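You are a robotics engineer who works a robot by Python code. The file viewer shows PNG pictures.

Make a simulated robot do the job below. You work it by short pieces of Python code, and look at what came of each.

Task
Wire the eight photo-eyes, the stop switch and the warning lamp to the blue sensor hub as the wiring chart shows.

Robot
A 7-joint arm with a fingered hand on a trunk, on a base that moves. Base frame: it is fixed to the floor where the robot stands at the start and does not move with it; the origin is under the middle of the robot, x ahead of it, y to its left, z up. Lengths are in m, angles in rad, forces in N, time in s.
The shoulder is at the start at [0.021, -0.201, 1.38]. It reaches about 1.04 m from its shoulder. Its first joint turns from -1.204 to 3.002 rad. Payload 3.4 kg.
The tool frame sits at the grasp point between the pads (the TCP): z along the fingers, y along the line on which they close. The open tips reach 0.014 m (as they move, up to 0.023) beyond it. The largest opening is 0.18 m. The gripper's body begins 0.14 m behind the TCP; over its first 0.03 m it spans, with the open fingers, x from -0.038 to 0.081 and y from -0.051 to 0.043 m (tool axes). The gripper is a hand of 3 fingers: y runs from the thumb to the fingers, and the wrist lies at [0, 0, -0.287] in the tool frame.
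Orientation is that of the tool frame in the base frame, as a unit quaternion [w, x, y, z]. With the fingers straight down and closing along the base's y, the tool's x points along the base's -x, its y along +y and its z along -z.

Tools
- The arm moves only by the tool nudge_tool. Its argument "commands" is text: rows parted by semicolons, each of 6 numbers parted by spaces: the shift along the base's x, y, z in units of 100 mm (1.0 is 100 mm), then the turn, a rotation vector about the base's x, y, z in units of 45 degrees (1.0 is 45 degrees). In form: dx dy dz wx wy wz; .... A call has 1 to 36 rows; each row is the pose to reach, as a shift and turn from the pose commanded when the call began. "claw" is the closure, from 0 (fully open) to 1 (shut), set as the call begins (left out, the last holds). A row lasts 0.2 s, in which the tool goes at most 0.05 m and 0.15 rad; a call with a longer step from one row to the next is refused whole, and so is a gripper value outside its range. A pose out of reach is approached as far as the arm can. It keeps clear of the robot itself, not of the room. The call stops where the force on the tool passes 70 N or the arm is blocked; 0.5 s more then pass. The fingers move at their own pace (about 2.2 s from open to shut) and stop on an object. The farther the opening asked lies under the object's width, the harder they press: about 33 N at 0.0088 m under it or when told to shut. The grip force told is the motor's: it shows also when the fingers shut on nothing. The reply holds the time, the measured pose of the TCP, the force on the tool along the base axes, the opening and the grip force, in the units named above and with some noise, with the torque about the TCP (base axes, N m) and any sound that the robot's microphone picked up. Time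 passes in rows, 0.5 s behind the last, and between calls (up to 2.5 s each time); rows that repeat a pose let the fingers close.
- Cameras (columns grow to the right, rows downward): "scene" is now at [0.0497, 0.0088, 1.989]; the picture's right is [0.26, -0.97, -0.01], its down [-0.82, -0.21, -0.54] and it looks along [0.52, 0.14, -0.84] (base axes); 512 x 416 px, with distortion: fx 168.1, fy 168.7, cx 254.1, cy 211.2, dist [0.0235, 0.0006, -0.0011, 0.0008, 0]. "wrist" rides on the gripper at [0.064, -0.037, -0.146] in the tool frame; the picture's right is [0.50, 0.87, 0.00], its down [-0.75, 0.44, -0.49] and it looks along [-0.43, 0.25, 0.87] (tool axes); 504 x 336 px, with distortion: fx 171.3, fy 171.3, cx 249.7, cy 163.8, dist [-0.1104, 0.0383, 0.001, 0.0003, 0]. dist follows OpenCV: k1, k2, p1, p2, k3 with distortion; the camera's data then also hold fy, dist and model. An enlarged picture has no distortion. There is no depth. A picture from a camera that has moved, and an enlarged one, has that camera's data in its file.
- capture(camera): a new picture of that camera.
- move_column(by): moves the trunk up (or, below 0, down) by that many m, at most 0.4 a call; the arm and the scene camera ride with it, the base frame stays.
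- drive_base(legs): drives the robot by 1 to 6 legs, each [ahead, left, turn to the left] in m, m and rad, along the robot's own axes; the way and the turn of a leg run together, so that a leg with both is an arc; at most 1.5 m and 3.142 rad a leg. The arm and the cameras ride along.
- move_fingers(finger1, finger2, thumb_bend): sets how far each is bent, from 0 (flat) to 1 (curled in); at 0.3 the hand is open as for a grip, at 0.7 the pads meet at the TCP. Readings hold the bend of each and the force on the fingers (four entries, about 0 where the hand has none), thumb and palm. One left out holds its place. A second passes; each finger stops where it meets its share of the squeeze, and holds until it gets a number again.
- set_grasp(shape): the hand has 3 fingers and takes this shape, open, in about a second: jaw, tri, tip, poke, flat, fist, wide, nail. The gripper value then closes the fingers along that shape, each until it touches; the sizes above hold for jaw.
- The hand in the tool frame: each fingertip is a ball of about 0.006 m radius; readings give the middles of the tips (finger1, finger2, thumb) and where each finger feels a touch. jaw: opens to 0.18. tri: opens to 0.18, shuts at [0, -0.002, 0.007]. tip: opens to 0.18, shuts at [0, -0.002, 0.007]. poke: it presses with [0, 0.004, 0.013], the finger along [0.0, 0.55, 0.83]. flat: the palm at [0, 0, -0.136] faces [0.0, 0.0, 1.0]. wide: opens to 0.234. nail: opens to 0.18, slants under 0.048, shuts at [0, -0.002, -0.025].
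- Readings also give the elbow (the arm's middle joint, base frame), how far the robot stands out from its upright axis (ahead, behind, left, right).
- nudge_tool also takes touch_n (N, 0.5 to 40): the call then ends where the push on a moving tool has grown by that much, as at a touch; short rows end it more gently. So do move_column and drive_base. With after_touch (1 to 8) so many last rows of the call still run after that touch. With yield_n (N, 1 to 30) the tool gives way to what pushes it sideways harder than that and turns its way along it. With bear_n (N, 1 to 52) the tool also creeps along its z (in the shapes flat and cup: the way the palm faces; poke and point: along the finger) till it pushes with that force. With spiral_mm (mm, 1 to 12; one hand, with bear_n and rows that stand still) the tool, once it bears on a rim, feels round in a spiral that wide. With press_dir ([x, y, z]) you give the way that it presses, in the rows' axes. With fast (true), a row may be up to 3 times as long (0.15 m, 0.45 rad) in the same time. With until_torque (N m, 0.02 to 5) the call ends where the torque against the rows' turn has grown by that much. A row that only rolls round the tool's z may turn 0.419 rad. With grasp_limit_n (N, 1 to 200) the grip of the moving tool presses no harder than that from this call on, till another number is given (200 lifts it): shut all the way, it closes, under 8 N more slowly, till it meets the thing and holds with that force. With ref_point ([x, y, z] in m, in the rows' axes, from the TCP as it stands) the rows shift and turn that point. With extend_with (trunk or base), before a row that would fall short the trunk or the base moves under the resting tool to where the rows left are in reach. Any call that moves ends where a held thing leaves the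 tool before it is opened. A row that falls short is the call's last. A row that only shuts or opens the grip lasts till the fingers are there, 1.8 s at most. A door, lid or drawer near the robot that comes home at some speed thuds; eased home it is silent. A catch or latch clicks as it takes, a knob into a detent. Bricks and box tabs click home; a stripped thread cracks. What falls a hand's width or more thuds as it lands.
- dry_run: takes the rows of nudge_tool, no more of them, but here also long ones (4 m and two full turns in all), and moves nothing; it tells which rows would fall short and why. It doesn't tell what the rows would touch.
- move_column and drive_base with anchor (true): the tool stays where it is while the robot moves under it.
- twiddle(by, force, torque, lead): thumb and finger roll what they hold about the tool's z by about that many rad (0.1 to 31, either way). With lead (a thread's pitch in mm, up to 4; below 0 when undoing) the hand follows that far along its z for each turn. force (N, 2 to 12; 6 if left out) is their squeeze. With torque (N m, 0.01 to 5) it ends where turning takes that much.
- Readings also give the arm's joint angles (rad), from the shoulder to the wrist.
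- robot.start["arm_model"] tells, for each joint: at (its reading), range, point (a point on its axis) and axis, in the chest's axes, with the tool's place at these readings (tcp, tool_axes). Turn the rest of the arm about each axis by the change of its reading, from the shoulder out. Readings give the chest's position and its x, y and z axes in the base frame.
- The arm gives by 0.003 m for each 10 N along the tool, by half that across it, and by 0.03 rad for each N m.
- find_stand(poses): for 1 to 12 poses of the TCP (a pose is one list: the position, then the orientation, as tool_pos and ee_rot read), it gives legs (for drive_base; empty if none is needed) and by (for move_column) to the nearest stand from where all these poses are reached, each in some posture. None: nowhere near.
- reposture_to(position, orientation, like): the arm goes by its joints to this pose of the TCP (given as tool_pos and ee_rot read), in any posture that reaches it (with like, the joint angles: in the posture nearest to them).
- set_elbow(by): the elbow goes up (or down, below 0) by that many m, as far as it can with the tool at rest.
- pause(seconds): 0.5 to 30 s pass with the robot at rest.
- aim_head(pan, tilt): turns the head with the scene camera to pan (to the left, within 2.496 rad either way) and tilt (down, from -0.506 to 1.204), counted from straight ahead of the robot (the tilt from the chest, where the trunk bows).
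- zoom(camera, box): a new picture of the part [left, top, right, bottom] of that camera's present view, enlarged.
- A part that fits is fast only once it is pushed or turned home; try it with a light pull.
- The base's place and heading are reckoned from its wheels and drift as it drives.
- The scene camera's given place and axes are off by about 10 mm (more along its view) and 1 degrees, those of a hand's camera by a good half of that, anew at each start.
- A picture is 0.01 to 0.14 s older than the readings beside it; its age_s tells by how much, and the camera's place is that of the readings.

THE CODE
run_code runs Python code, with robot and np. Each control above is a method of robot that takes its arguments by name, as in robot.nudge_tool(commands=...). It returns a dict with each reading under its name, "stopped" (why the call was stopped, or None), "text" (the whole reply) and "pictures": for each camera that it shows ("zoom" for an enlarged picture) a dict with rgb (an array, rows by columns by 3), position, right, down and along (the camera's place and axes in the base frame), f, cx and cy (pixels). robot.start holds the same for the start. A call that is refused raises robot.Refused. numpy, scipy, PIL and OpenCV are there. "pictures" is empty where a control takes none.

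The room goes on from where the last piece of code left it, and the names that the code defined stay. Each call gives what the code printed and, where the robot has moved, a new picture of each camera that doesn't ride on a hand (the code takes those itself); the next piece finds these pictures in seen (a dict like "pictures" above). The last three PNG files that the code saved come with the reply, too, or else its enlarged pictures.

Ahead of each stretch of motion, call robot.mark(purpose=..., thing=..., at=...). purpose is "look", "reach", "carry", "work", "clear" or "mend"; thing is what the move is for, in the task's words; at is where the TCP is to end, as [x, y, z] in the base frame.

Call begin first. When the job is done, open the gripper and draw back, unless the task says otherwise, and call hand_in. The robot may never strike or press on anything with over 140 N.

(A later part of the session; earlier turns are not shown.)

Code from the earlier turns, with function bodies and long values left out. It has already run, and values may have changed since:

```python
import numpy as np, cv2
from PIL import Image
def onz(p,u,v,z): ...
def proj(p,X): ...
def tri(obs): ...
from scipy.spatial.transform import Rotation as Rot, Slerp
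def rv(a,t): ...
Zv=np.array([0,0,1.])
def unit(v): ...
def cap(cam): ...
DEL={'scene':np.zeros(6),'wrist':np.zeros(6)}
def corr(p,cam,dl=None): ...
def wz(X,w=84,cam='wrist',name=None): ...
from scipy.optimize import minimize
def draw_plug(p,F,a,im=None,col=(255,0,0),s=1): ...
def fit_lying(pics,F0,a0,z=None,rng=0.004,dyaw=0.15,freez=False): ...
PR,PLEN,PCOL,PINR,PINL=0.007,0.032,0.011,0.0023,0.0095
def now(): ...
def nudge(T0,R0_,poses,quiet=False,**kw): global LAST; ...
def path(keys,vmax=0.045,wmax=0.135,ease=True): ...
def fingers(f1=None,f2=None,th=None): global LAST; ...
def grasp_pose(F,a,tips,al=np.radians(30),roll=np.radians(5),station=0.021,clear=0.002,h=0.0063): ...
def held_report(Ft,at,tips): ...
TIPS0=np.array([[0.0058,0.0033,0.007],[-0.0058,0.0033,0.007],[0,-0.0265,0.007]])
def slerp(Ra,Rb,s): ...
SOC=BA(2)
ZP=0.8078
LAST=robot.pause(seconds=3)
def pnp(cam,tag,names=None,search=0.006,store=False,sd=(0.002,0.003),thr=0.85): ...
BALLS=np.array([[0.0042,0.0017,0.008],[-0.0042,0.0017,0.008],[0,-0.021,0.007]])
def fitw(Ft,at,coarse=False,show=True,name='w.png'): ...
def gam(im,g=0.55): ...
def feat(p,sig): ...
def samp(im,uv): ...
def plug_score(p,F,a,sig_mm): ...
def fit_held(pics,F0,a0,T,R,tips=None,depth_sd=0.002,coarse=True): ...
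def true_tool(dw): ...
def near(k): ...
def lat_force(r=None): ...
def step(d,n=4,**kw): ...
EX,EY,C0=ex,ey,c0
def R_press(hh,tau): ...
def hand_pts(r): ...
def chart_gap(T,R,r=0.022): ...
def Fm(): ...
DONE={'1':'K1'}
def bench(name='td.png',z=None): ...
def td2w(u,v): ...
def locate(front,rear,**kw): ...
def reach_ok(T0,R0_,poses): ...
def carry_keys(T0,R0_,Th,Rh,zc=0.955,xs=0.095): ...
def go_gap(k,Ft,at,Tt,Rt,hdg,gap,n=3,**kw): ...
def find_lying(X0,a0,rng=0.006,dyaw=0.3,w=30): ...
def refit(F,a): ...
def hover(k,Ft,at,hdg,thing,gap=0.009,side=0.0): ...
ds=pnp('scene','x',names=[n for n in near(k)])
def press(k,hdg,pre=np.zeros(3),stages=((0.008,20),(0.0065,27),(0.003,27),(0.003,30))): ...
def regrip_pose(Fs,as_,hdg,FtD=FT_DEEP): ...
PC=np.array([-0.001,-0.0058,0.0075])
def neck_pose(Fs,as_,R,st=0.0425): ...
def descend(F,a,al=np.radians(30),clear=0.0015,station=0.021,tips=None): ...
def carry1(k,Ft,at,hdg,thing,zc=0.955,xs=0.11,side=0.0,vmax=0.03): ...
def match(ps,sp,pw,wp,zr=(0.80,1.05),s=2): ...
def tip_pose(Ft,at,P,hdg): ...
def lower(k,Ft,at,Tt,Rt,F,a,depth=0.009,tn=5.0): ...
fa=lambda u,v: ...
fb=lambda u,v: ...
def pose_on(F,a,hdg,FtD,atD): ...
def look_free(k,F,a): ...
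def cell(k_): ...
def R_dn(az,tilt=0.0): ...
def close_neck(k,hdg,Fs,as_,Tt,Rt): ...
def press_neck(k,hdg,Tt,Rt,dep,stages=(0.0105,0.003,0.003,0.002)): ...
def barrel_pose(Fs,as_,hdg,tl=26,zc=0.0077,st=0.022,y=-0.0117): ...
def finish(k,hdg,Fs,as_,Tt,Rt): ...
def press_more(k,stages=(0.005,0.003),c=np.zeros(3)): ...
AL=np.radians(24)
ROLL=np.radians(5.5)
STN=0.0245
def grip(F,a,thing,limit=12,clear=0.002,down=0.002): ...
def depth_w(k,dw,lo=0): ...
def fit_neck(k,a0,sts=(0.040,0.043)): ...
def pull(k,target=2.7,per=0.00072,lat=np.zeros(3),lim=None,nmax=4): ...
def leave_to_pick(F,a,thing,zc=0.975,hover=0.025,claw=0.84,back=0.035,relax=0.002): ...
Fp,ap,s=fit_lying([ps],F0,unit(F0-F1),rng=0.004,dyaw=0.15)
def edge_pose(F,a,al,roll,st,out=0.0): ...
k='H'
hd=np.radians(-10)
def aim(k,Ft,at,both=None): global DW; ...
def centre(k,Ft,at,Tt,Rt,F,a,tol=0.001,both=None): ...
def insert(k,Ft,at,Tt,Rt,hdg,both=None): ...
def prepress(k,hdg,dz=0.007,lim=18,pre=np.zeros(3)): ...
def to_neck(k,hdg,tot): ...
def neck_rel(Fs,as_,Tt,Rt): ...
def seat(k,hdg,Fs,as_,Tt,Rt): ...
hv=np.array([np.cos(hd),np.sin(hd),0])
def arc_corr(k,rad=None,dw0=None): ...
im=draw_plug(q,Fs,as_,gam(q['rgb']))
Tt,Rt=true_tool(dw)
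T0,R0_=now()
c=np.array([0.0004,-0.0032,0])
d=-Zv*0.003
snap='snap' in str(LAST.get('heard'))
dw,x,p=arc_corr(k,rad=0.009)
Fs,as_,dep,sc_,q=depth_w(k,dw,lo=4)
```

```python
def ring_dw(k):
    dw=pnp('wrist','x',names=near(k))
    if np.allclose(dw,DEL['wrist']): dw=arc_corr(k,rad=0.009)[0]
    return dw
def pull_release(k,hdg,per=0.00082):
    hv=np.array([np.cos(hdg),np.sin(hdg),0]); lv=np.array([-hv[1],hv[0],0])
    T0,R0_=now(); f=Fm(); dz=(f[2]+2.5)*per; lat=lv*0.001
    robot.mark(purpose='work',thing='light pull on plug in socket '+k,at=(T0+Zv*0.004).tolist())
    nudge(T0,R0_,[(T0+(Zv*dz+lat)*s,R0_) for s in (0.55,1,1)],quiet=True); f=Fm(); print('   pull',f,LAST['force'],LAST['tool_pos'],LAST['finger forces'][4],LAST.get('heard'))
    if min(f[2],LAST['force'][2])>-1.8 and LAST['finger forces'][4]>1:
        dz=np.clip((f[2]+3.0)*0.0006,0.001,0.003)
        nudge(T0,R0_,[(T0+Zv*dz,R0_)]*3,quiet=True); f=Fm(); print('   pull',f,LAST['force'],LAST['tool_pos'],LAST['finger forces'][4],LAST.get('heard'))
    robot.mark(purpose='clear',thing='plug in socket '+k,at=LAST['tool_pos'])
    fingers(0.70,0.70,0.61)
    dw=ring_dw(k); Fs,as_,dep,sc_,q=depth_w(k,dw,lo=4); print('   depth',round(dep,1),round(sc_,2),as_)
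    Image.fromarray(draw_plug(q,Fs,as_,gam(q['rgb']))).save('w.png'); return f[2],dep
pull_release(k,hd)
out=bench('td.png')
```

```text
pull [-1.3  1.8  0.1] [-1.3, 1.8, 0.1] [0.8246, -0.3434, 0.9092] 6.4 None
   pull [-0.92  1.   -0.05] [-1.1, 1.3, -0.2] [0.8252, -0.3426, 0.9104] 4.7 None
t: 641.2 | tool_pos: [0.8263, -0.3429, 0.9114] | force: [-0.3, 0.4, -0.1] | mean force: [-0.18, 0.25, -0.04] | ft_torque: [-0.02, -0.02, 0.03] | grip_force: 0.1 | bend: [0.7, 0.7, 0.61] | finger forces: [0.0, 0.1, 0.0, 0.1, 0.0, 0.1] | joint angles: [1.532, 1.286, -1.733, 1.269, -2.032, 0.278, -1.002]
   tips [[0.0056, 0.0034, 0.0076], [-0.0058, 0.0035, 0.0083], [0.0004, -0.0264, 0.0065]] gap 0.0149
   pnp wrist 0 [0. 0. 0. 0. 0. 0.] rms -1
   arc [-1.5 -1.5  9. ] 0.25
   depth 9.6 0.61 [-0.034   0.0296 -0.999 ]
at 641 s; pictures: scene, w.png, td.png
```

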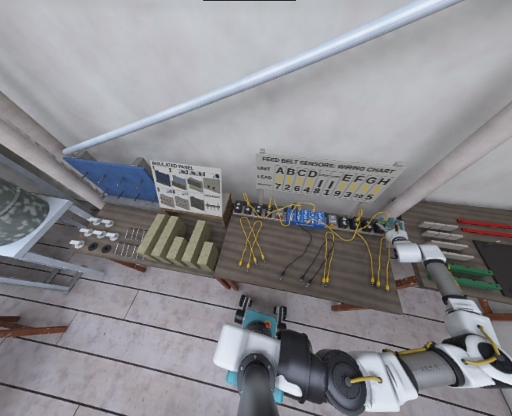

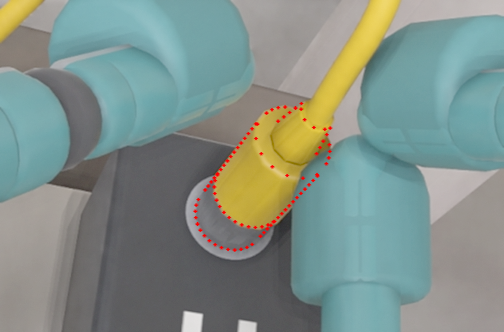

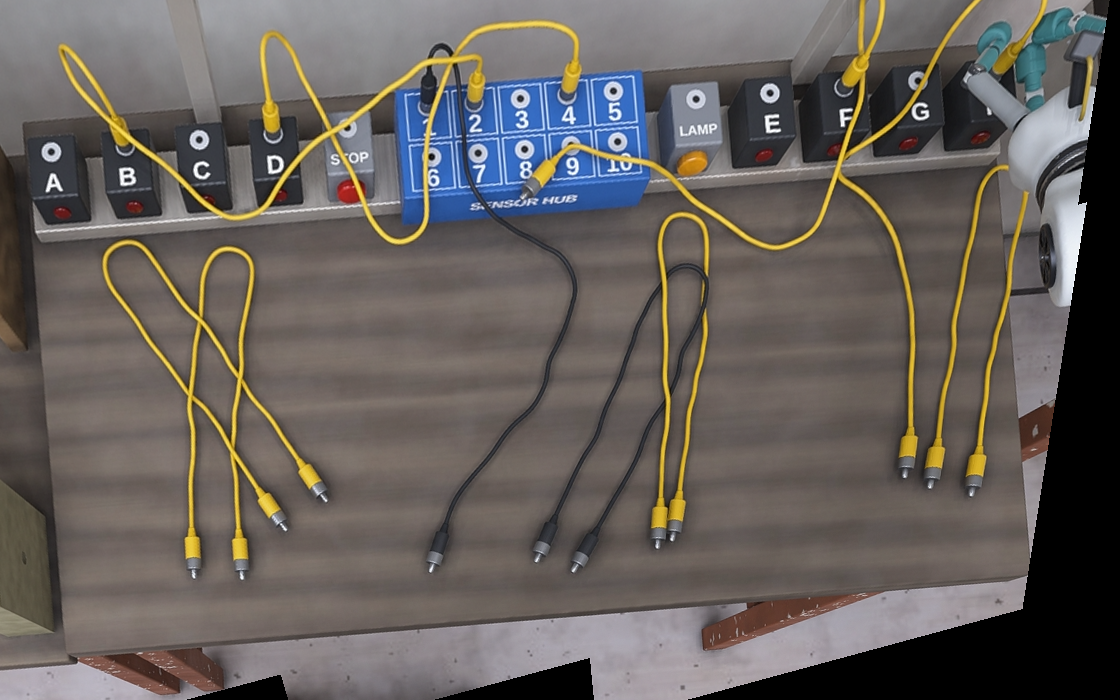

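```python
T0,R0_=now(); robot.mark(purpose='work',thing='light pull on plug in socket H',at=(T0+Zv*0.003).tolist())
nudge(T0,R0_,[(T0,R0_)]*4+[(T0+Zv*0.0035,R0_)]*3,claw=1.0,grasp_limit_n=12)
robot.mark(purpose='clear',thing='plug in socket H',at=LAST['tool_pos'])
fingers(0.70,0.70,0.61)
dw=ring_dw(k); Fs,as_,dep,sc_,q=depth_w(k,dw,lo=4); print('   depth',round(dep,1),round(sc_,2),as_)
Image.fromarray(draw_plug(q,Fs,as_,gam(q['rgb']))).save('w.png')
ps=corr(wz([0.745,0.07,0.87],30,'scene'),'scene',ds); Fp,ap,s=fit_lying([ps],Fp,ap,rng=0.002,dyaw=0.15); print(Fp,ap,s)
```

```text
t: 642.7 | tool_pos: [0.8256, -0.343, 0.9127] | force: [-0.4, 0.6, -3.1] | mean force: [0.06, 1.26, -3.37] | ft_torque: [0.0, 0.07, -0.03] | grip_force: 11.3 | bend: [0.71, 0.71, 0.66] | finger forces: [0.0, 0.0, 0.0, 0.1, 3.6, 0.0] | joint angles: [1.538, 1.29, -1.733, 1.274, -2.025, 0.286, -1.011]
   touch: [-, -, [-0.0005, -0.0094, 0.0079]]
   joints allow a turn about the tool's z of: [4.363, -2.793]
t: 643.9 | tool_pos: [0.8244, -0.3429, 0.9165] | force: [-0.4, 0.0, 0.1] | mean force: [-0.24, 0.15, -1.65] | ft_torque: [-0.04, 0.01, 0.01] | grip_force: 0.0 | bend: [0.7, 0.7, 0.61] | finger forces: [0.0, 0.0, 0.1, 0.1, 0.0, 0.1] | joint angles: [1.539, 1.292, -1.733, 1.274, -2.025, 0.284, -1.011]
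   tips [[0.0067, 0.0023, 0.0075], [-0.0057, 0.0034, 0.0073], [0.0002, -0.0261, 0.0071]] gap 0.0145
   pnp wrist 0 [0. 0. 0. 0. 0. 0.] rms -1
   arc [-1.5 -0.5  9. ] 0.25
   depth 9.4 0.62 [ 0.006   0.0272 -0.9996]
[0.7207 0.1035 0.8713] [-0.7474  0.6644  0.    ] 0.6752999323278728
at 644 s; pictures: scene, w.png
```

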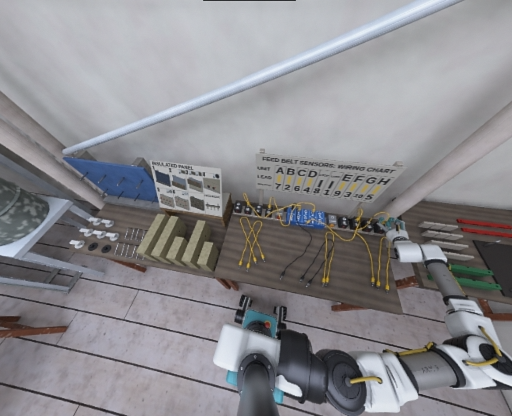

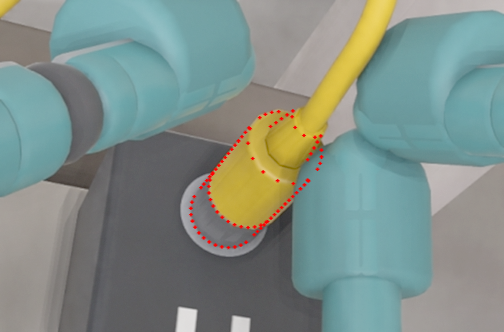

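```python
DONE['H']='R3'
def leave_to(Te,Rg,thing,at_=None,zc=0.975,back=0.028,purpose='reach',zm=None,vmax=0.042):
    T0,R0_=now(); hv=unit(R0_[:,2]*[1,1,0]); lv=np.array([-hv[1],hv[0],0])
    b1=T0-hv*back*0.45-lv*0.002+Zv*0.001; up=T0-hv*back-lv*0.002-EX*0.008+Zv*0.008
    m1=up+(Te-up)*0.22; m1[2]=zc; m1[0]=min(m1[0],up[0]-0.04); m2=up+(Te-up)*0.78; m2[2]=max(0.915,Te[2]+0.045) if zm is None else zm
    poses=path([(T0,R0_),(b1,R0_),(up,R0_),(m1,slerp(R0_,Rg,0.15)),(m2,slerp(R0_,Rg,0.8)),(Te,Rg)],vmax=vmax)
    print('chart gap',round(min(chart_gap(*p_,0.012) for p_ in poses)*1000),'rows',len(poses))
    if not reach_ok(T0,R0_,poses): raise RuntimeError('reach')
    robot.mark(purpose=purpose,thing=thing,at=(Te if at_ is None else at_).tolist())
    nudge(T0,R0_,poses)
    if LAST['stopped']: raise RuntimeError('stopped')
def leave_to_pick(F,a,thing,**kw):
    Tg,Rg=grasp_pose(F,a,TIPS0,al=AL,roll=ROLL,clear=0.002,h=0.006,station=STN); leave_to(Tg+Zv*0.025,Rg,thing,Tg,**kw); return Tg,Rg
Tg,Rg=grasp_pose(Fp,ap,TIPS0,al=np.radians(-6),roll=0.0,clear=0.002,h=0.006,station=0.02); print(Tg,chart_gap(Tg+Zv*0.025,Rg,0.012),chart_gap(Tg,Rg,0.012))
leave_to(Tg+Zv*0.025,Rg,'plug pulled out of hub port 3',Tg,purpose='mend')
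pw=corr(wz(Fp-ap*0.012),'wrist'); F2,a2,s=fit_lying([pw],Fp,ap,rng=0.002,dyaw=0); print(F2,a2,s); Image.fromarray(draw_plug(pw,F2,a2)).save('w.png')
```

```text
[0.7273 0.0819 0.8779] 0.03468131520055055 0.03468131520055055
chart gap 35 rows 14
t: 647.9 | tool_pos: [0.7264, 0.0824, 0.9033] | force: [0.4, 0.2, 0.2] | ft_torque: [-0.02, -0.03, -0.01] | grip_force: 0.0 | bend: [0.7, 0.7, 0.61] | finger forces: [0.1, 0.0, 0.0, 0.0, 0.1, 0.0] | joint angles: [1.627, 0.585, -1.548, 1.239, -1.689, 1.564, -0.192]
   joints allow a turn about the tool's z of: [3.142, -2.793]
[0.7199 0.1048 0.8713] [-0.7515  0.6597  0.    ] 0.6307048805451853
at 648 s; pictures: scene, w.png
```

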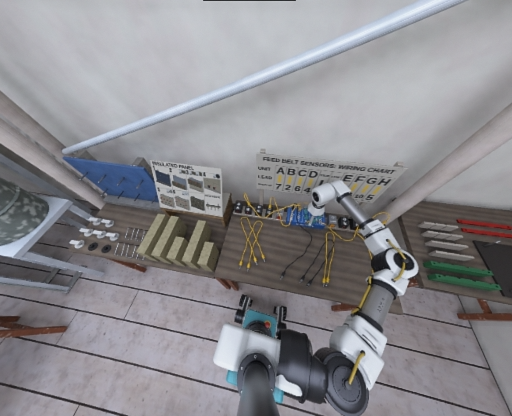

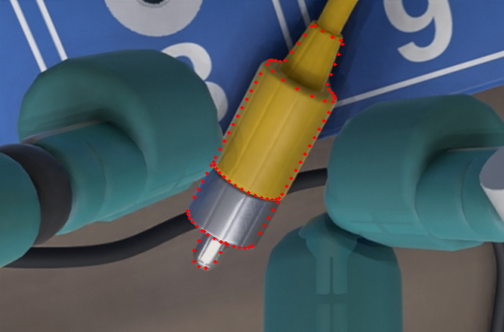

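```python
RL=ROLL; ROLL=0.0
try: F,a,T1,R1=descend(F2,a2,al=np.radians(-6),clear=0.0015,station=0.02)
finally: ROLL=RL
dn=-Zv*0.0005
nudge(T1,R1,[(T1+dn,R1)]*4,claw=1.0,grasp_limit_n=12)
T1,R1=now(); Ft,at=R1.T@(F-T1),R1.T@a; Ft[1]=-0.0103
Ft,at,T,R,im=fitw(Ft,at); print('   tips',LAST['fingertips'])
```

```text
wrist fit [0.7199 0.1048 0.8713] [-0.751   0.6603  0.    ] 0.63 shift [ 0. -0.  0.]
stopped: stopped in row 8: the force on the tool changed by as much as was asked; the commanded pose now lies on the row's line, as far along as the tool got | t: 650.0 | tool_pos: [0.7262, 0.0825, 0.8805] | force: [0.2, 0.3, 0.7] | ft_torque: [-0.02, 0.03, 0.0] | grip_force: 0.4 | bend: [0.7, 0.7, 0.6] | finger forces: [0.5, 0.0, 0.1, 0.0, 0.1, 0.0] | joint angles: [1.595, 0.583, -1.557, 1.237, -1.705, 1.531, -0.19]
   touch: [[0.0044, 0.004, 0.0124], -, -]
   joints allow a turn about the tool's z of: [3.142, -2.793]
   stopped in row 8: the force on the tool changed by as much as was asked; the commanded pose now lies on the row's line, as far along as the tool got
   off [-0.5 -1.3  1.8]
t: 651.3 | tool_pos: [0.7263, 0.0824, 0.8807] | force: [-0.4, 0.5, -0.4] | mean force: [-0.02, 0.03, 0.86] | ft_torque: [0.0, -0.02, -0.02] | grip_force: 12.0 | bend: [0.71, 0.71, 0.62] | finger forces: [0.0, 0.0, 0.0, 0.1, 11.7, 0.1] | joint angles: [1.595, 0.583, -1.557, 1.237, -1.705, 1.531, -0.19]
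   touch: [-, -, [-0.0002, -0.0185, 0.006]]
   joints allow a turn about the tool's z of: [3.142, -2.793]
   in hand F [-0.0209 -0.0095  0.0053] a [-0.9909  0.0186 -0.1336] tilt -7.7 stations [25.  16.7 21.2] radii [11.7 11.5 11.2]
   score 0.56
   contact angles toward tips (f1,f2,thumb) [ 3. -2.  8.]
   tips [[0.0037, 0.001, 0.0074], [-0.0028, 0.001, 0.0081], [0.0002, -0.0202, 0.0057]]
at 651 s; pictures: scene, w.png
```

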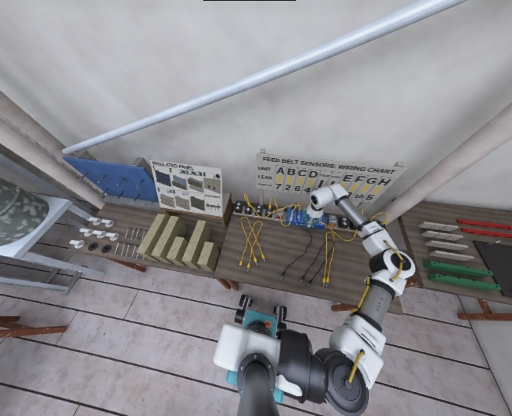

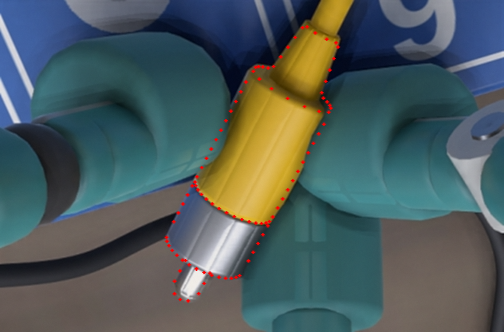

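```python
T0,R0_=now(); F0=T0+R0_@Ft; a0=R0_@at; az0=np.arctan2(a0[1],a0[0]); az1=np.radians(168)
R1=rv(Zv,az1-az0)@R0_; a1=R1@at; R1=Rot.from_rotvec(np.cross(a1,unit(a1*[1,1,0]))).as_matrix()@R1
F1=np.array([0.495,-0.14,ZP]); T1=F1-R1@Ft
keys=[(T0,R0_),(T0+[-0.006,-0.002,0.022],R0_),(np.array([0.64,-0.015,0.90]),slerp(R0_,R1,0.4)),(T1+[0.015,0.012,0.04],slerp(R0_,R1,0.92)),(T1+Zv*0.008,R1)]
poses=path(keys,vmax=0.028,wmax=0.1)
if reach_ok(T0,R0_,poses):
    robot.mark(purpose='mend',thing='lay the port 3 plug on the bench',at=T1.tolist())
    nudge(T0,R0_,poses)
    if not LAST['stopped']:
        T0,R0_=now(); nudge(T0,R0_,[(T0-Zv*h_,R0_) for h_ in (0.003,0.005,0.007,0.0085,0.01,0.011)],touch_n=2.0)
        fingers(0.70,0.70,0.60)
        T,R=now(); F2,a2,s=refit(np.r_[(T+R@Ft)[:2],ZP],unit(R@at*[1,1,0]))
        out=bench('td.png')
```

```text
t: 654.8 | tool_pos: [0.5126, -0.1537, 0.8236] | force: [-0.2, -0.1, -0.4] | ft_torque: [-0.02, -0.02, 0.0] | grip_force: 11.7 | bend: [0.71, 0.71, 0.62] | finger forces: [0.0, 0.0, 0.0, 0.0, 11.1, 0.0] | joint angles: [1.445, 1.443, -1.573, 1.918, -1.756, 1.3, -0.834]
   touch: [-, -, [-0.0004, -0.019, 0.0058]]
   joints allow a turn about the tool's z of: [3.84, -2.094]
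stopped: stopped in row 6: the force on the tool changed by as much as was asked; the commanded pose now lies on the row's line, as far along as the tool got | t: 656.7 | tool_pos: [0.5112, -0.1533, 0.8144] | force: [-1.0, 0.5, 1.8] | ft_torque: [0.0, -0.01, 0.0] | grip_force: 11.8 | bend: [0.71, 0.71, 0.62] | finger forces: [0.0, 0.0, 0.0, 0.1, 11.4, 0.1] | joint angles: [1.428, 1.44, -1.58, 1.911, -1.766, 1.279, -0.833]
   touch: [-, -, [0.0004, -0.0184, 0.0055]]
   joints allow a turn about the tool's z of: [3.84, -2.094]
   stopped in row 6: the force on the tool changed by as much as was asked; the commanded pose now lies on the row's line, as far along as the tool got
t: 658.1 | tool_pos: [0.5111, -0.1535, 0.8147] | force: [-0.4, -0.9, 3.1] | mean force: [0.48, 0.31, 1.14] | ft_torque: [0.0, 0.01, 0.0] | grip_force: 2.0 | bend: [0.7, 0.7, 0.6] | finger forces: [0.1, 3.8, 0.0, 0.0, 0.0, 0.0] | joint angles: [1.428, 1.44, -1.58, 1.911, -1.766, 1.279, -0.833]
   touch: [-, [-0.0068, 0.0012, 0.0135], -]
   tips [[0.0059, 0.0029, 0.0084], [-0.006, 0.0054, 0.0072], [-0.0001, -0.026, 0.0065]] gap 0.0152
hover fit [ 0.4904 -0.1425  0.8078] [-0.9518  0.3066  0.    ] 0.27 shift [-4.2 -1.8  0. ]
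at 658 s; pictures: scene, w.png, td.png
```

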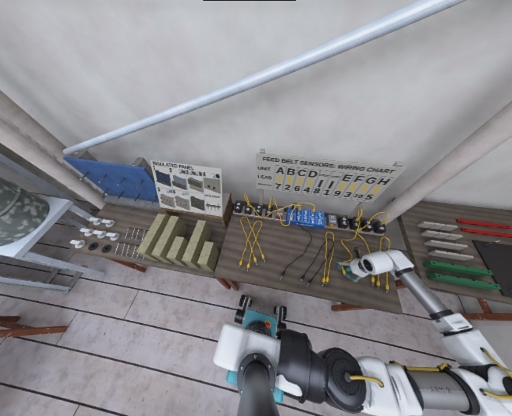

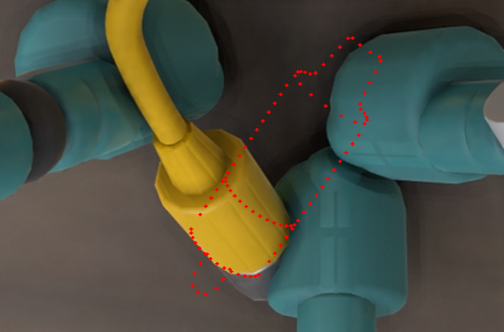

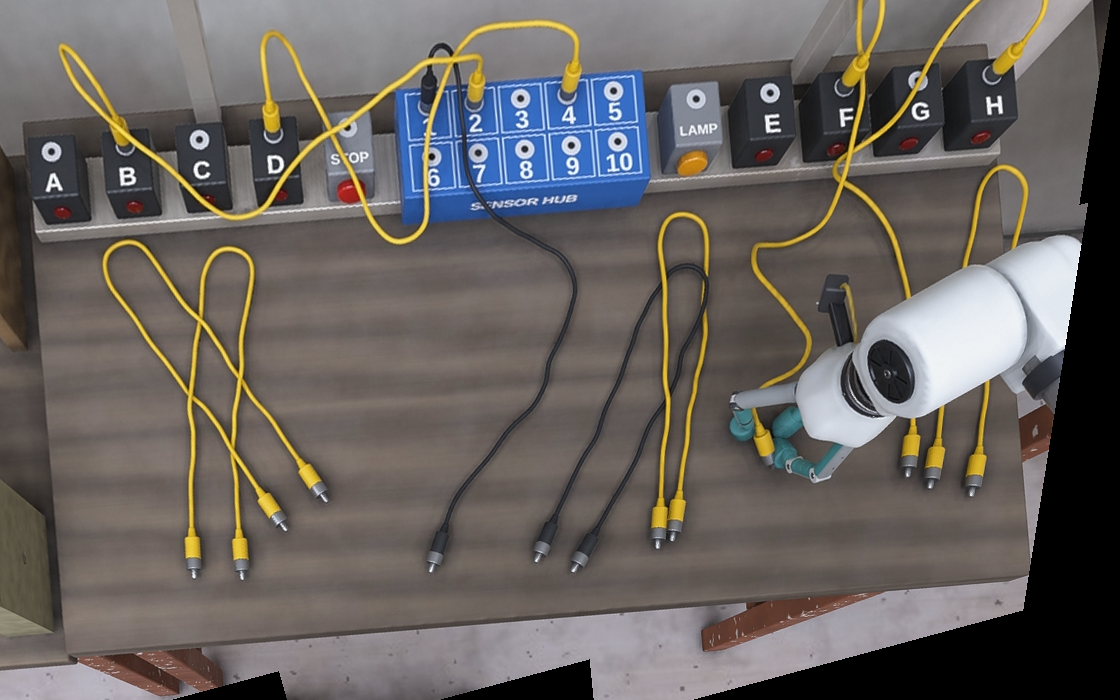

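```python
T0,R0_=now(); ag=unit([np.cos(np.radians(200)),np.sin(np.radians(200)),0]); Fg=np.array([0.482,-0.152,ZP])
Tg,Rg=grasp_pose(Fg,ag,TIPS0,al=AL,roll=ROLL,clear=0.002,h=0.006,station=STN)
poses=[(T0+Zv*0.01,R0_)]+path([(T0+Zv*0.01,R0_),(T0+Zv*0.026,slerp(R0_,Rg,0.15)),(Tg+Zv*0.028,Rg)],vmax=0.03)
if reach_ok(T0,R0_,poses):
    robot.mark(purpose='reach',thing='yellow lead plug for hub port 3',at=Tg.tolist())
    nudge(T0,R0_,poses); print(LAST['fingertips'])
    pw=corr(wz(Fg-ag*0.012,110),'wrist'); ps=corr(wz(Fg-ag*0.012,30,'scene'),'scene',ds)
    Image.fromarray(np.hstack([pw['rgb'][:332],ps['rgb'][42:374]])).save('w.png')
```

```text
t: 660.6 | tool_pos: [0.511, -0.1523, 0.8437] | force: [-0.6, -0.1, -0.9] | ft_torque: [0.01, 0.01, -0.04] | grip_force: 0.0 | bend: [0.7, 0.7, 0.6] | finger forces: [0.0, 0.0, 0.1, 0.0, 0.1, 0.0] | joint angles: [1.501, 1.07, -1.602, 1.541, -1.674, 1.84, -1.419]
   joints allow a turn about the tool's z of: [4.363, -1.571]
[[0.0059, 0.0029, 0.0084], [-0.0062, 0.003, 0.0072], [-0.0003, -0.0289, 0.0076]]
at 661 s; pictures: scene, w.png
```

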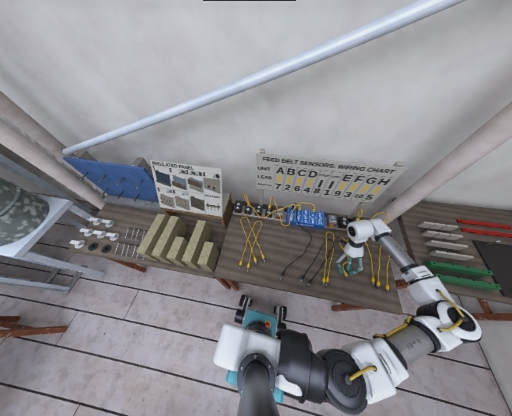

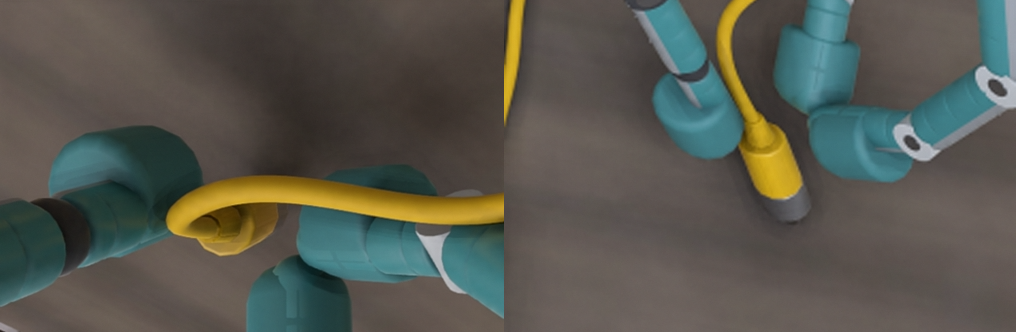

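```python
T,R=now(); pw=corr(wz(T+R@np.array([0,-0.01,0.0]),150),'wrist'); ps=corr(wz(T+[0.02,-0.01,0.0],40,'scene'),'scene',ds)
Image.fromarray(cv2.resize(gam(pw['rgb'],0.8),None,fx=2,fy=2,interpolation=cv2.INTER_CUBIC)).save('w.png'); Image.fromarray(cv2.resize(gam(ps['rgb'],0.8),None,fx=2,fy=2,interpolation=cv2.INTER_CUBIC)).save('s.png')
print(pw['position'],[ (T+R@np.array(t)).round(3) for t in LAST['fingertips']])
```

```text
[ 0.605  -0.0704  0.9382] [array([ 0.514, -0.156,  0.835]), array([ 0.504, -0.159,  0.841]), array([ 0.498, -0.127,  0.835])]
at 661 s; pictures: w.png, s.png
```

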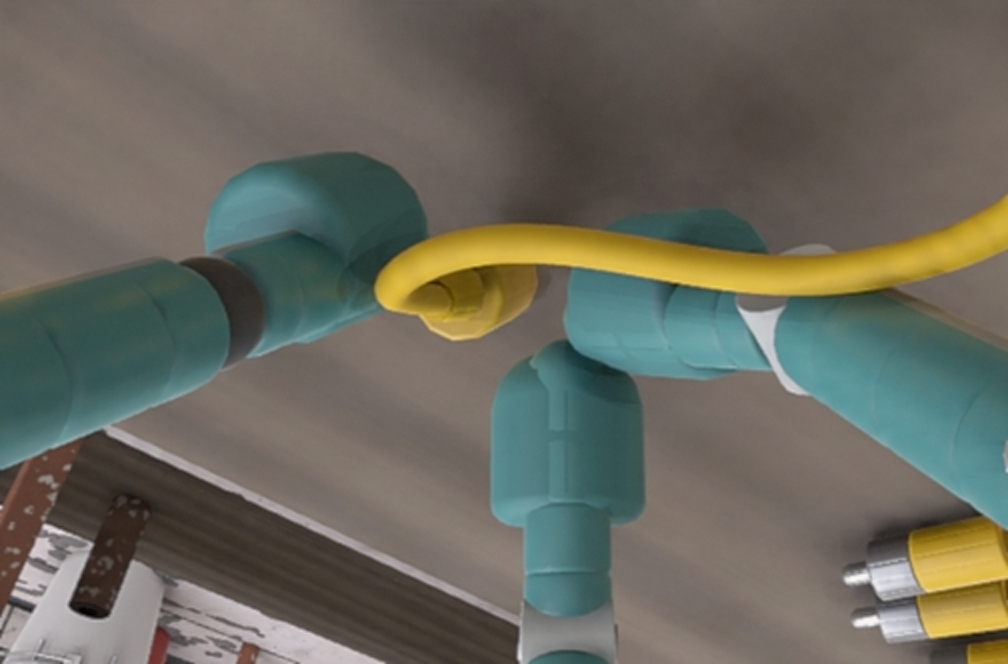

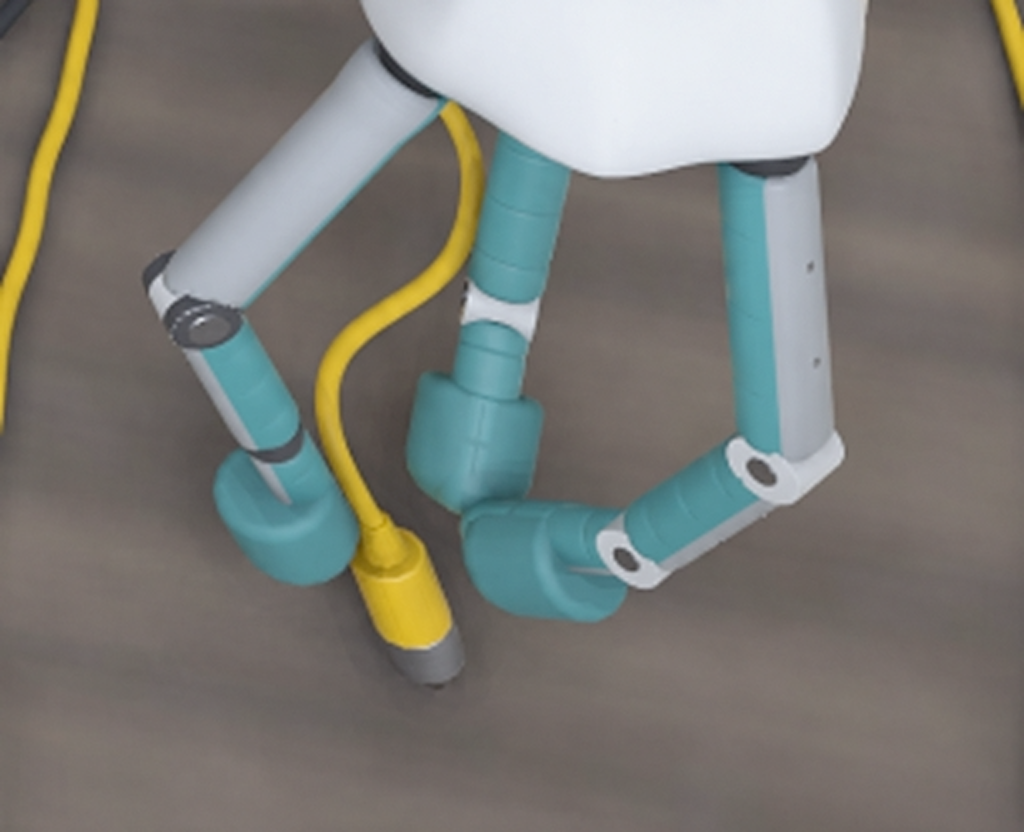

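```python
import inspect
print(LAST['text'])
X=np.array([0.497,-0.143,0.825])
pw=corr(wz(X,120),'wrist'); ps=corr(wz(X,30,'scene'),'scene',ds)
Image.fromarray(gam(pw['rgb'],0.7)).resize((1008,672),Image.LANCZOS).save('a.png')
Image.fromarray(gam(ps['rgb'],0.7)).resize((1024,832),Image.LANCZOS).save('b.png')
Image.fromarray(cap('scene')['rgb']).resize((1024,832),Image.LANCZOS).save('c.png')
```

```text
t: 660.6
tool_pos: [0.511, -0.1523, 0.8437]
ee_rot: [0.082, 0.964, 0.16, -0.195]
force: [-0.6, -0.1, -0.9]
ft_torque: [0.01, 0.01, -0.04]
finger_gap: 0.0173
grip_force: 0.0
shape: fingers
bend: [0.7, 0.7, 0.6]
finger forces: [0.0, 0.0, 0.1, 0.0, 0.1, 0.0]
fingertips: [[0.0059, 0.0029, 0.0084], [-0.0062, 0.003, 0.0072], [-0.0003, -0.0289, 0.0076]]
joint angles: [1.501, 1.07, -1.602, 1.541, -1.674, 1.84, -1.419]
elbow: [0.3106, -0.273, 1.1699]
joints allow a turn about the tool's z of: [4.363, -1.571]
trunk travel left (down, up): [-0.306, 0.236]
robot x, y, heading: [0.0563, 0.2467, 0.002]
stands out: [0.628, 0.276, 0.263, 0.599]
chest position: [0.0838, 0.2423, 1.1996]
chest axes: [[0.9975, 0.0032, -0.07], [-0.0028, 1.0, 0.0054], [0.07, -0.0051, 0.9975]]
head pan, tilt: [0.258, 1.005]
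at 661 s; pictures: a.png, b.png, c.png
```

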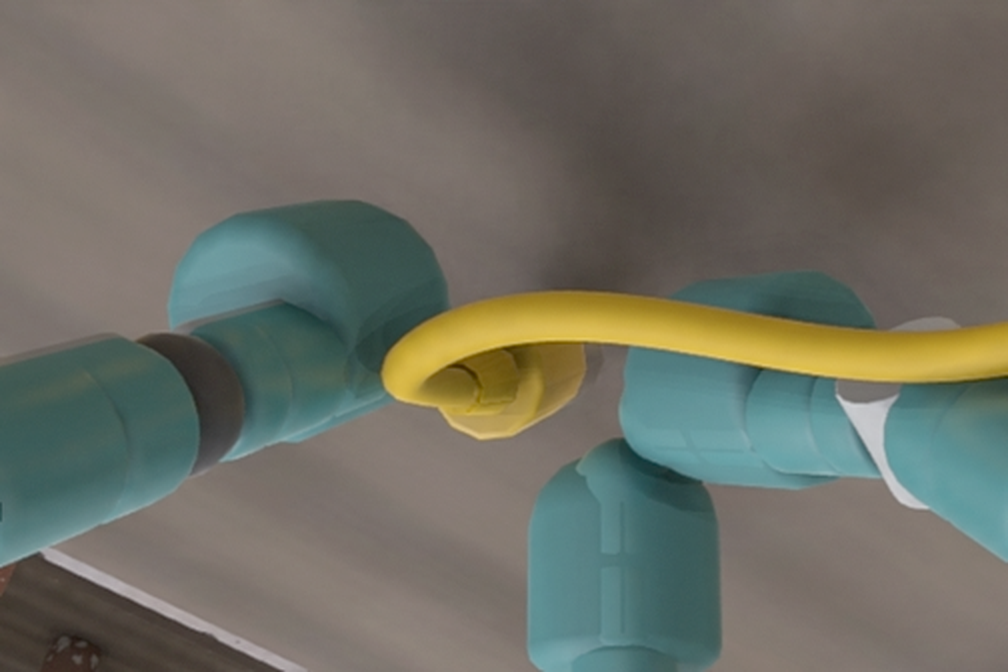

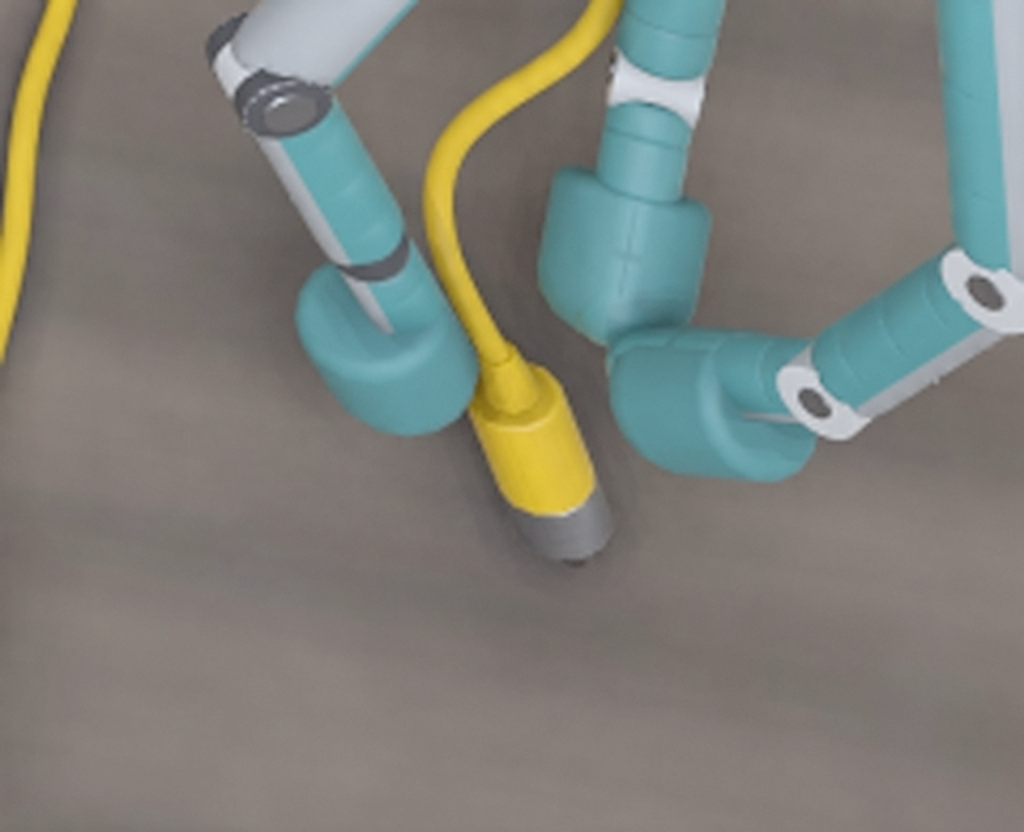

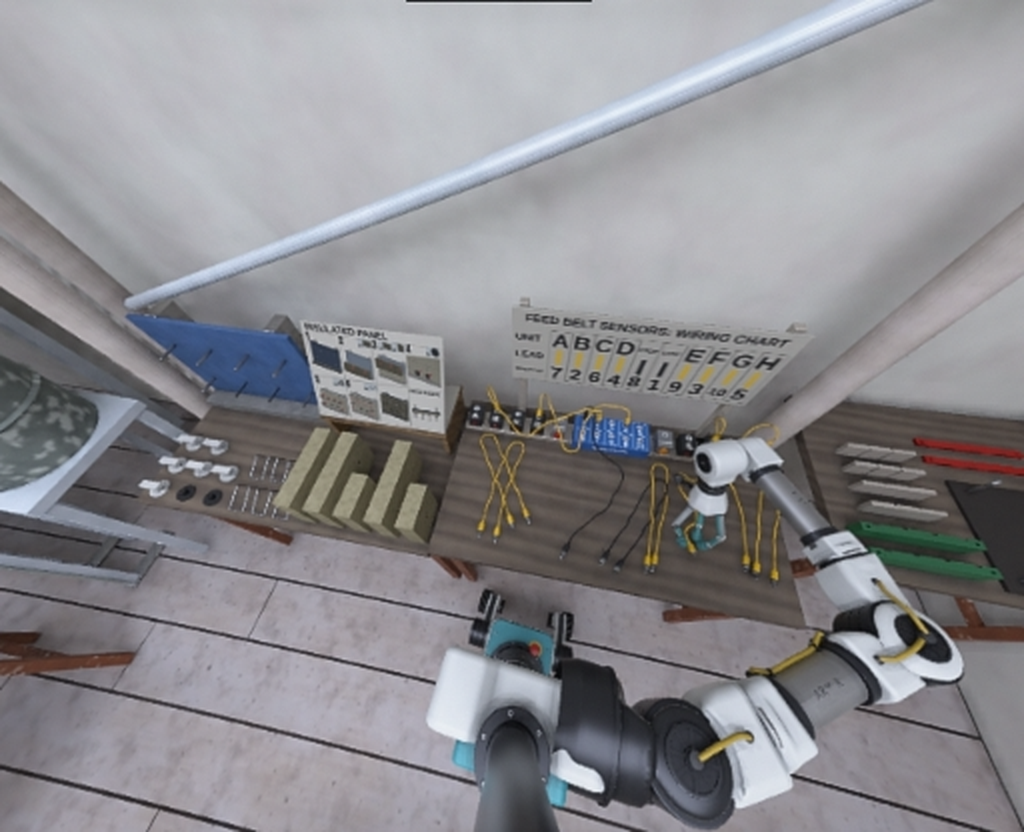

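```python
Rr,e=tri([(ps,514/2,396/2),(pw,490/2,385/2)]); print('rear',Rr,e)
Nk,e=tri([(ps,499/2,355/2),(pw,462/2,388/2)]); print('neck',Nk,e)
pin=onz(ps,574/2,560/2,0.803); print(pin, np.linalg.norm(pin-Rr))
a0=unit(pin-Rr); F0=Rr+a0*0.032
T,R=now()
q=corr(wz(F0-a0*0.014,70),'wrist'); q2=corr(wz(F0-a0*0.012,16,'scene'),'scene',ds)
F,a,s=fit_held([q,q2],F0,a0,T,R,coarse=True); print(F,a,s,[round(float(plug_score(p,F,a,0.25)),2) for p in (q,q2)], 'el',np.degrees(np.arcsin(-a[2])),'az',np.degrees(np.arctan2(a[1],a[0])), 'pin',F+a*PINL)
held_report(R.T@(F-T),R.T@a,LAST['fingertips'])
Image.fromarray(np.hstack([draw_plug(q,F,a,gam(q['rgb'],0.7))[:330],draw_plug(q2,F,a,gam(q2['rgb'],0.7))[43:373]])).save('w.png')
```

```text
rear [ 0.4977 -0.1401  0.8339] 0.0011787664422765183
neck [ 0.5015 -0.1346  0.8406] 0.0007232687849327246
[ 0.4825 -0.1611  0.803 ] 0.040318555030339674
[ 0.4852 -0.1561  0.8118] [-0.4077 -0.5448 -0.7328] 0.4808443653534923 [0.43, 0.56] el 47.122263452977165 az -126.8083154186412 pin [ 0.4813 -0.1613  0.8049]
   in hand F [-0.0107 -0.0087  0.0394] a [-0.2151  0.3005  0.9292] tilt 68.3 stations [28.9 27.4 37.8] radii [23.2 21.1  9.7]
at 661 s; pictures: w.png
```

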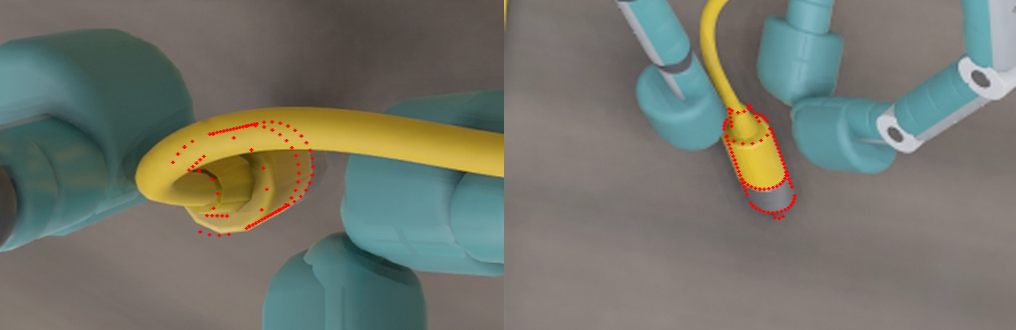

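```python
p=cap('wrist'); Image.fromarray(gam(p['rgb'],0.7)).resize((1008,672),Image.LANCZOS).save('a.png')
ps=corr(wz([0.65,-0.17,0.83],110,'scene'),'scene',ds); Image.fromarray(gam(ps['rgb'],0.7)).resize((1024,832),Image.LANCZOS).save('b.png')
print(T,R)
```

```text
[ 0.5112 -0.1527  0.8443] [[ 0.8745  0.3397 -0.3461]
 [ 0.2764 -0.9356 -0.2198]
 [-0.3985  0.0965 -0.9121]]
at 661 s; pictures: a.png, b.png
```

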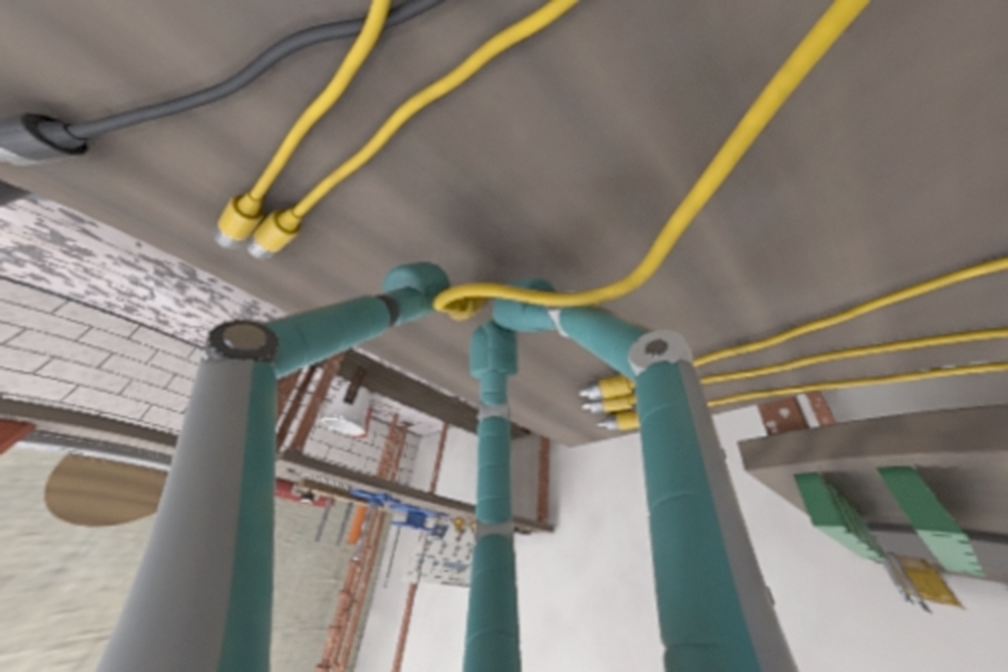

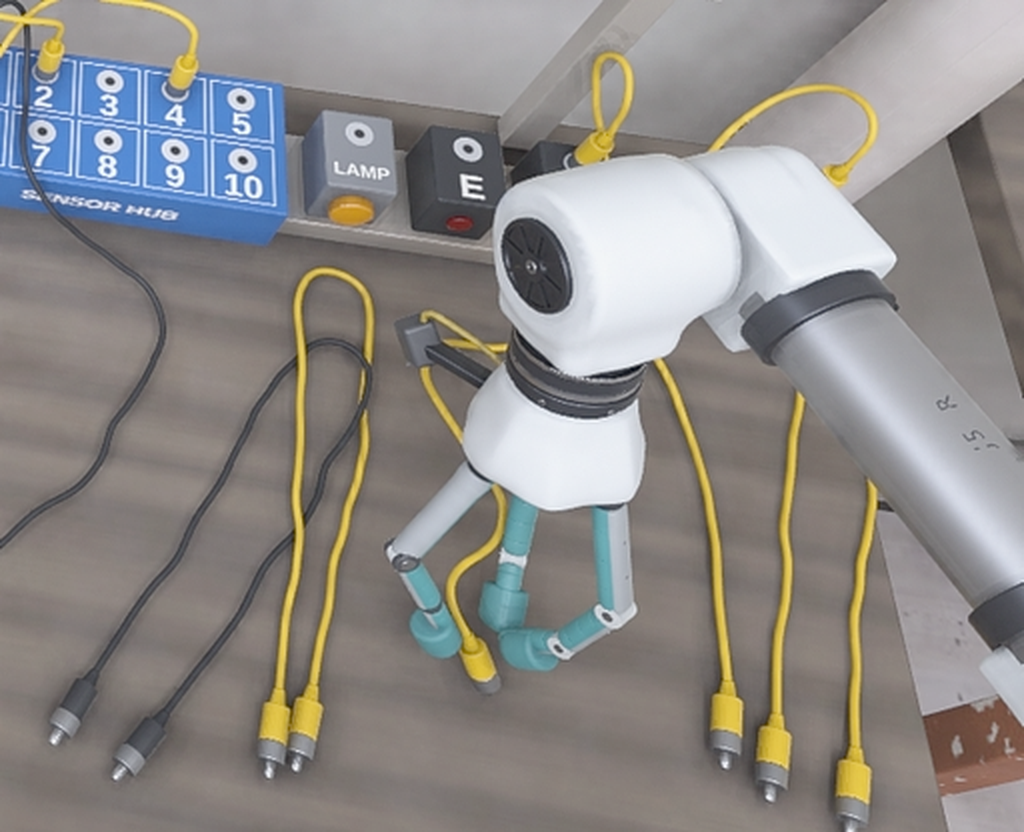

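```python
pw=corr(p,'wrist')
match(ps,[(462,640),(452,610),(452,585),(465,562),(485,550),(498,530),(500,500),(470,445),(445,415),(428,380)],pw,[(462,303),(441,303),(448,293),(480,290),(520,295),(560,300),(600,296),(635,280),(660,250),(700,190),(760,115),(850,0)])
# finger joints
for nm,us,uw in (('f1 joint',(512,560),(558,320)),('f1 knuckle',(520,520),(655,348)),('thumb knuckle',(403,562),(240,340))):
    X,e=tri([(ps,us[0]/2,us[1]/2),(pw,uw[0]/2,uw[1]/2)]); print(nm,X,e,R.T@(X-T))
print(TIPS0,BALLS,PC)
```

```text
(462, 640) [[0.501, -0.134, 0.831], [0.498, -0.132, 0.838]]
(452, 610) [[0.512, -0.123, 0.845]]
(452, 585) [[0.523, -0.119, 0.855], [0.521, -0.117, 0.86]]
(465, 562) [[0.537, -0.125, 0.858]]
(485, 550) [[0.547, -0.137, 0.858]]
(498, 530) [[0.56, -0.143, 0.861]]
(500, 500) [[0.605, -0.17, 0.801], [0.604, -0.169, 0.803], [0.603, -0.168, 0.805], [0.602, -0.167, 0.807], [0.601, -0.166, 0.81], [0.6, -0.165, 0.812], [0.578, -0.143, 0.864]]
(470, 445) [[0.636, -0.152, 0.803], [0.634, -0.15, 0.807], [0.632, -0.148, 0.811], [0.63, -0.147, 0.815], [0.629, -0.145, 0.819], [0.628, -0.144, 0.821], [0.627, -0.143, 0.823], [0.624, -0.141, 0.828], [0.624, -0.14, 0.83], [0.623, -0.14, 0.832], [0.622, -0.139, 0.834], [0.621, -0.138, 0.836], [0.62, -0.137, 0.838], [0.617, -0.134, 0.845]]
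(445, 415) [[0.606, -0.098, 0.9], [0.605, -0.096, 0.903], [0.598, -0.09, 0.918]]
(428, 380) []
f1 joint [ 0.5461 -0.1523  0.8566] 0.0002886796329071699 [ 0.0258  0.0128 -0.0234]
f1 knuckle [ 0.5717 -0.1563  0.8724] 0.007895920595399772 [ 0.0407  0.0267 -0.0457]
thumb knuckle [ 0.5121 -0.073   0.9011] 0.0016529330175889495 [ 0.0002 -0.0688 -0.0696]
[[ 0.0058  0.0033  0.007 ]
 [-0.0058  0.0033  0.007 ]
 [ 0.     -0.0265  0.007 ]] [[ 0.0042  0.0017  0.008 ]
 [-0.0042  0.0017  0.008 ]
 [ 0.     -0.021   0.007 ]] [-0.001  -0.0058  0.0075]
at 661 s; pictures: none, as the robot has not moved
```

```python
robot.mark(purpose='mend',thing='free plug of the F lead',at=T.tolist())
fingers(0.70,0.70,0.57)
T,R=now()
q=corr(wz(F-a*0.014,90),'wrist'); q2=corr(wz(F-a*0.012,22,'scene'),'scene',ds)
Image.fromarray(np.hstack([draw_plug(q,F,a,gam(q['rgb'],0.7))[:330],draw_plug(q2,F,a,gam(q2['rgb'],0.7))[43:373]])).save('w.png')
```

```text
t: 661.4 | tool_pos: [0.5123, -0.1513, 0.8454] | force: [0.8, -0.5, 0.2] | mean force: [-0.03, -0.23, 0.04] | ft_torque: [0.03, 0.01, 0.02] | grip_force: 0.0 | bend: [0.7, 0.7, 0.56] | finger forces: [0.0, 0.1, 0.0, 0.1, 0.0, 0.0] | joint angles: [1.501, 1.068, -1.602, 1.539, -1.676, 1.84, -1.421]
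   tips [[0.0059, 0.0029, 0.0084], [-0.0062, 0.003, 0.0072], [0.0003, -0.0369, 0.0061]] gap 0.0256
at 662 s; pictures: scene, w.png
```

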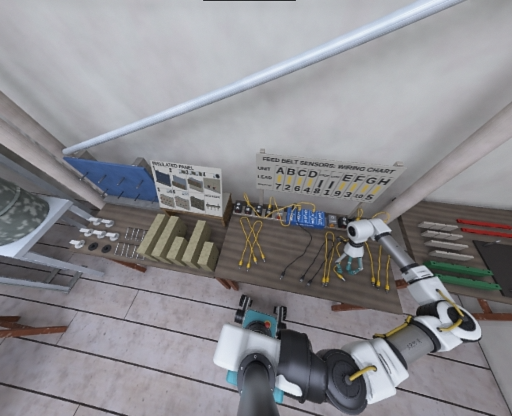

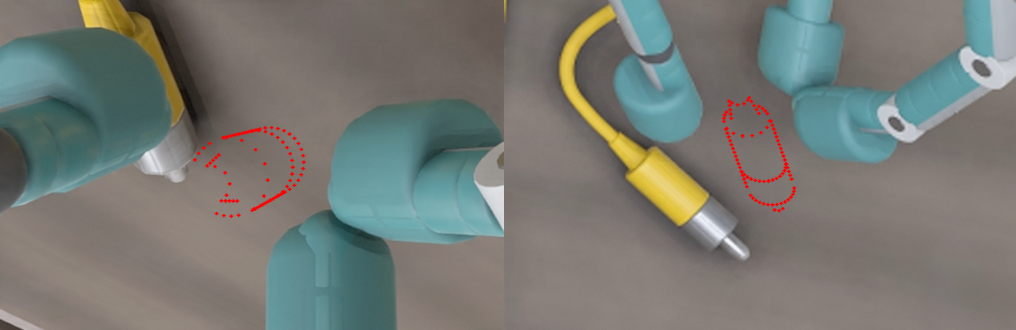

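```python
Fg=onz(q2,726-504,232+43,ZP); Rg_=onz(q2,640-504,162+43,ZP); print(Fg,Rg_)
F,a=find_lying(Fg,Fg-Rg_); print(np.degrees(np.arctan2(a[1],a[0])))
Tg,Rg=grasp_pose(F,a,TIPS0,al=AL,roll=ROLL,clear=0.002,h=0.006,station=STN)
T0,R0_=now()
poses=path([(T0,R0_),(Tg+Zv*0.025,Rg)],vmax=0.03)
print(Tg,len(poses),reach_ok(T0,R0_,poses+[(Tg,Rg)]))
out=bench()
```

```text
[ 0.468  -0.1434  0.8078] [ 0.4838 -0.1156  0.8078]
scene fit [ 0.4669 -0.1423  0.8078] [-0.5375 -0.8433  0.    ] 0.66
-122.5108404233062
[ 0.4908 -0.1251  0.8157] 7 True
at 662 s; pictures: scene, s.png, td.png
```

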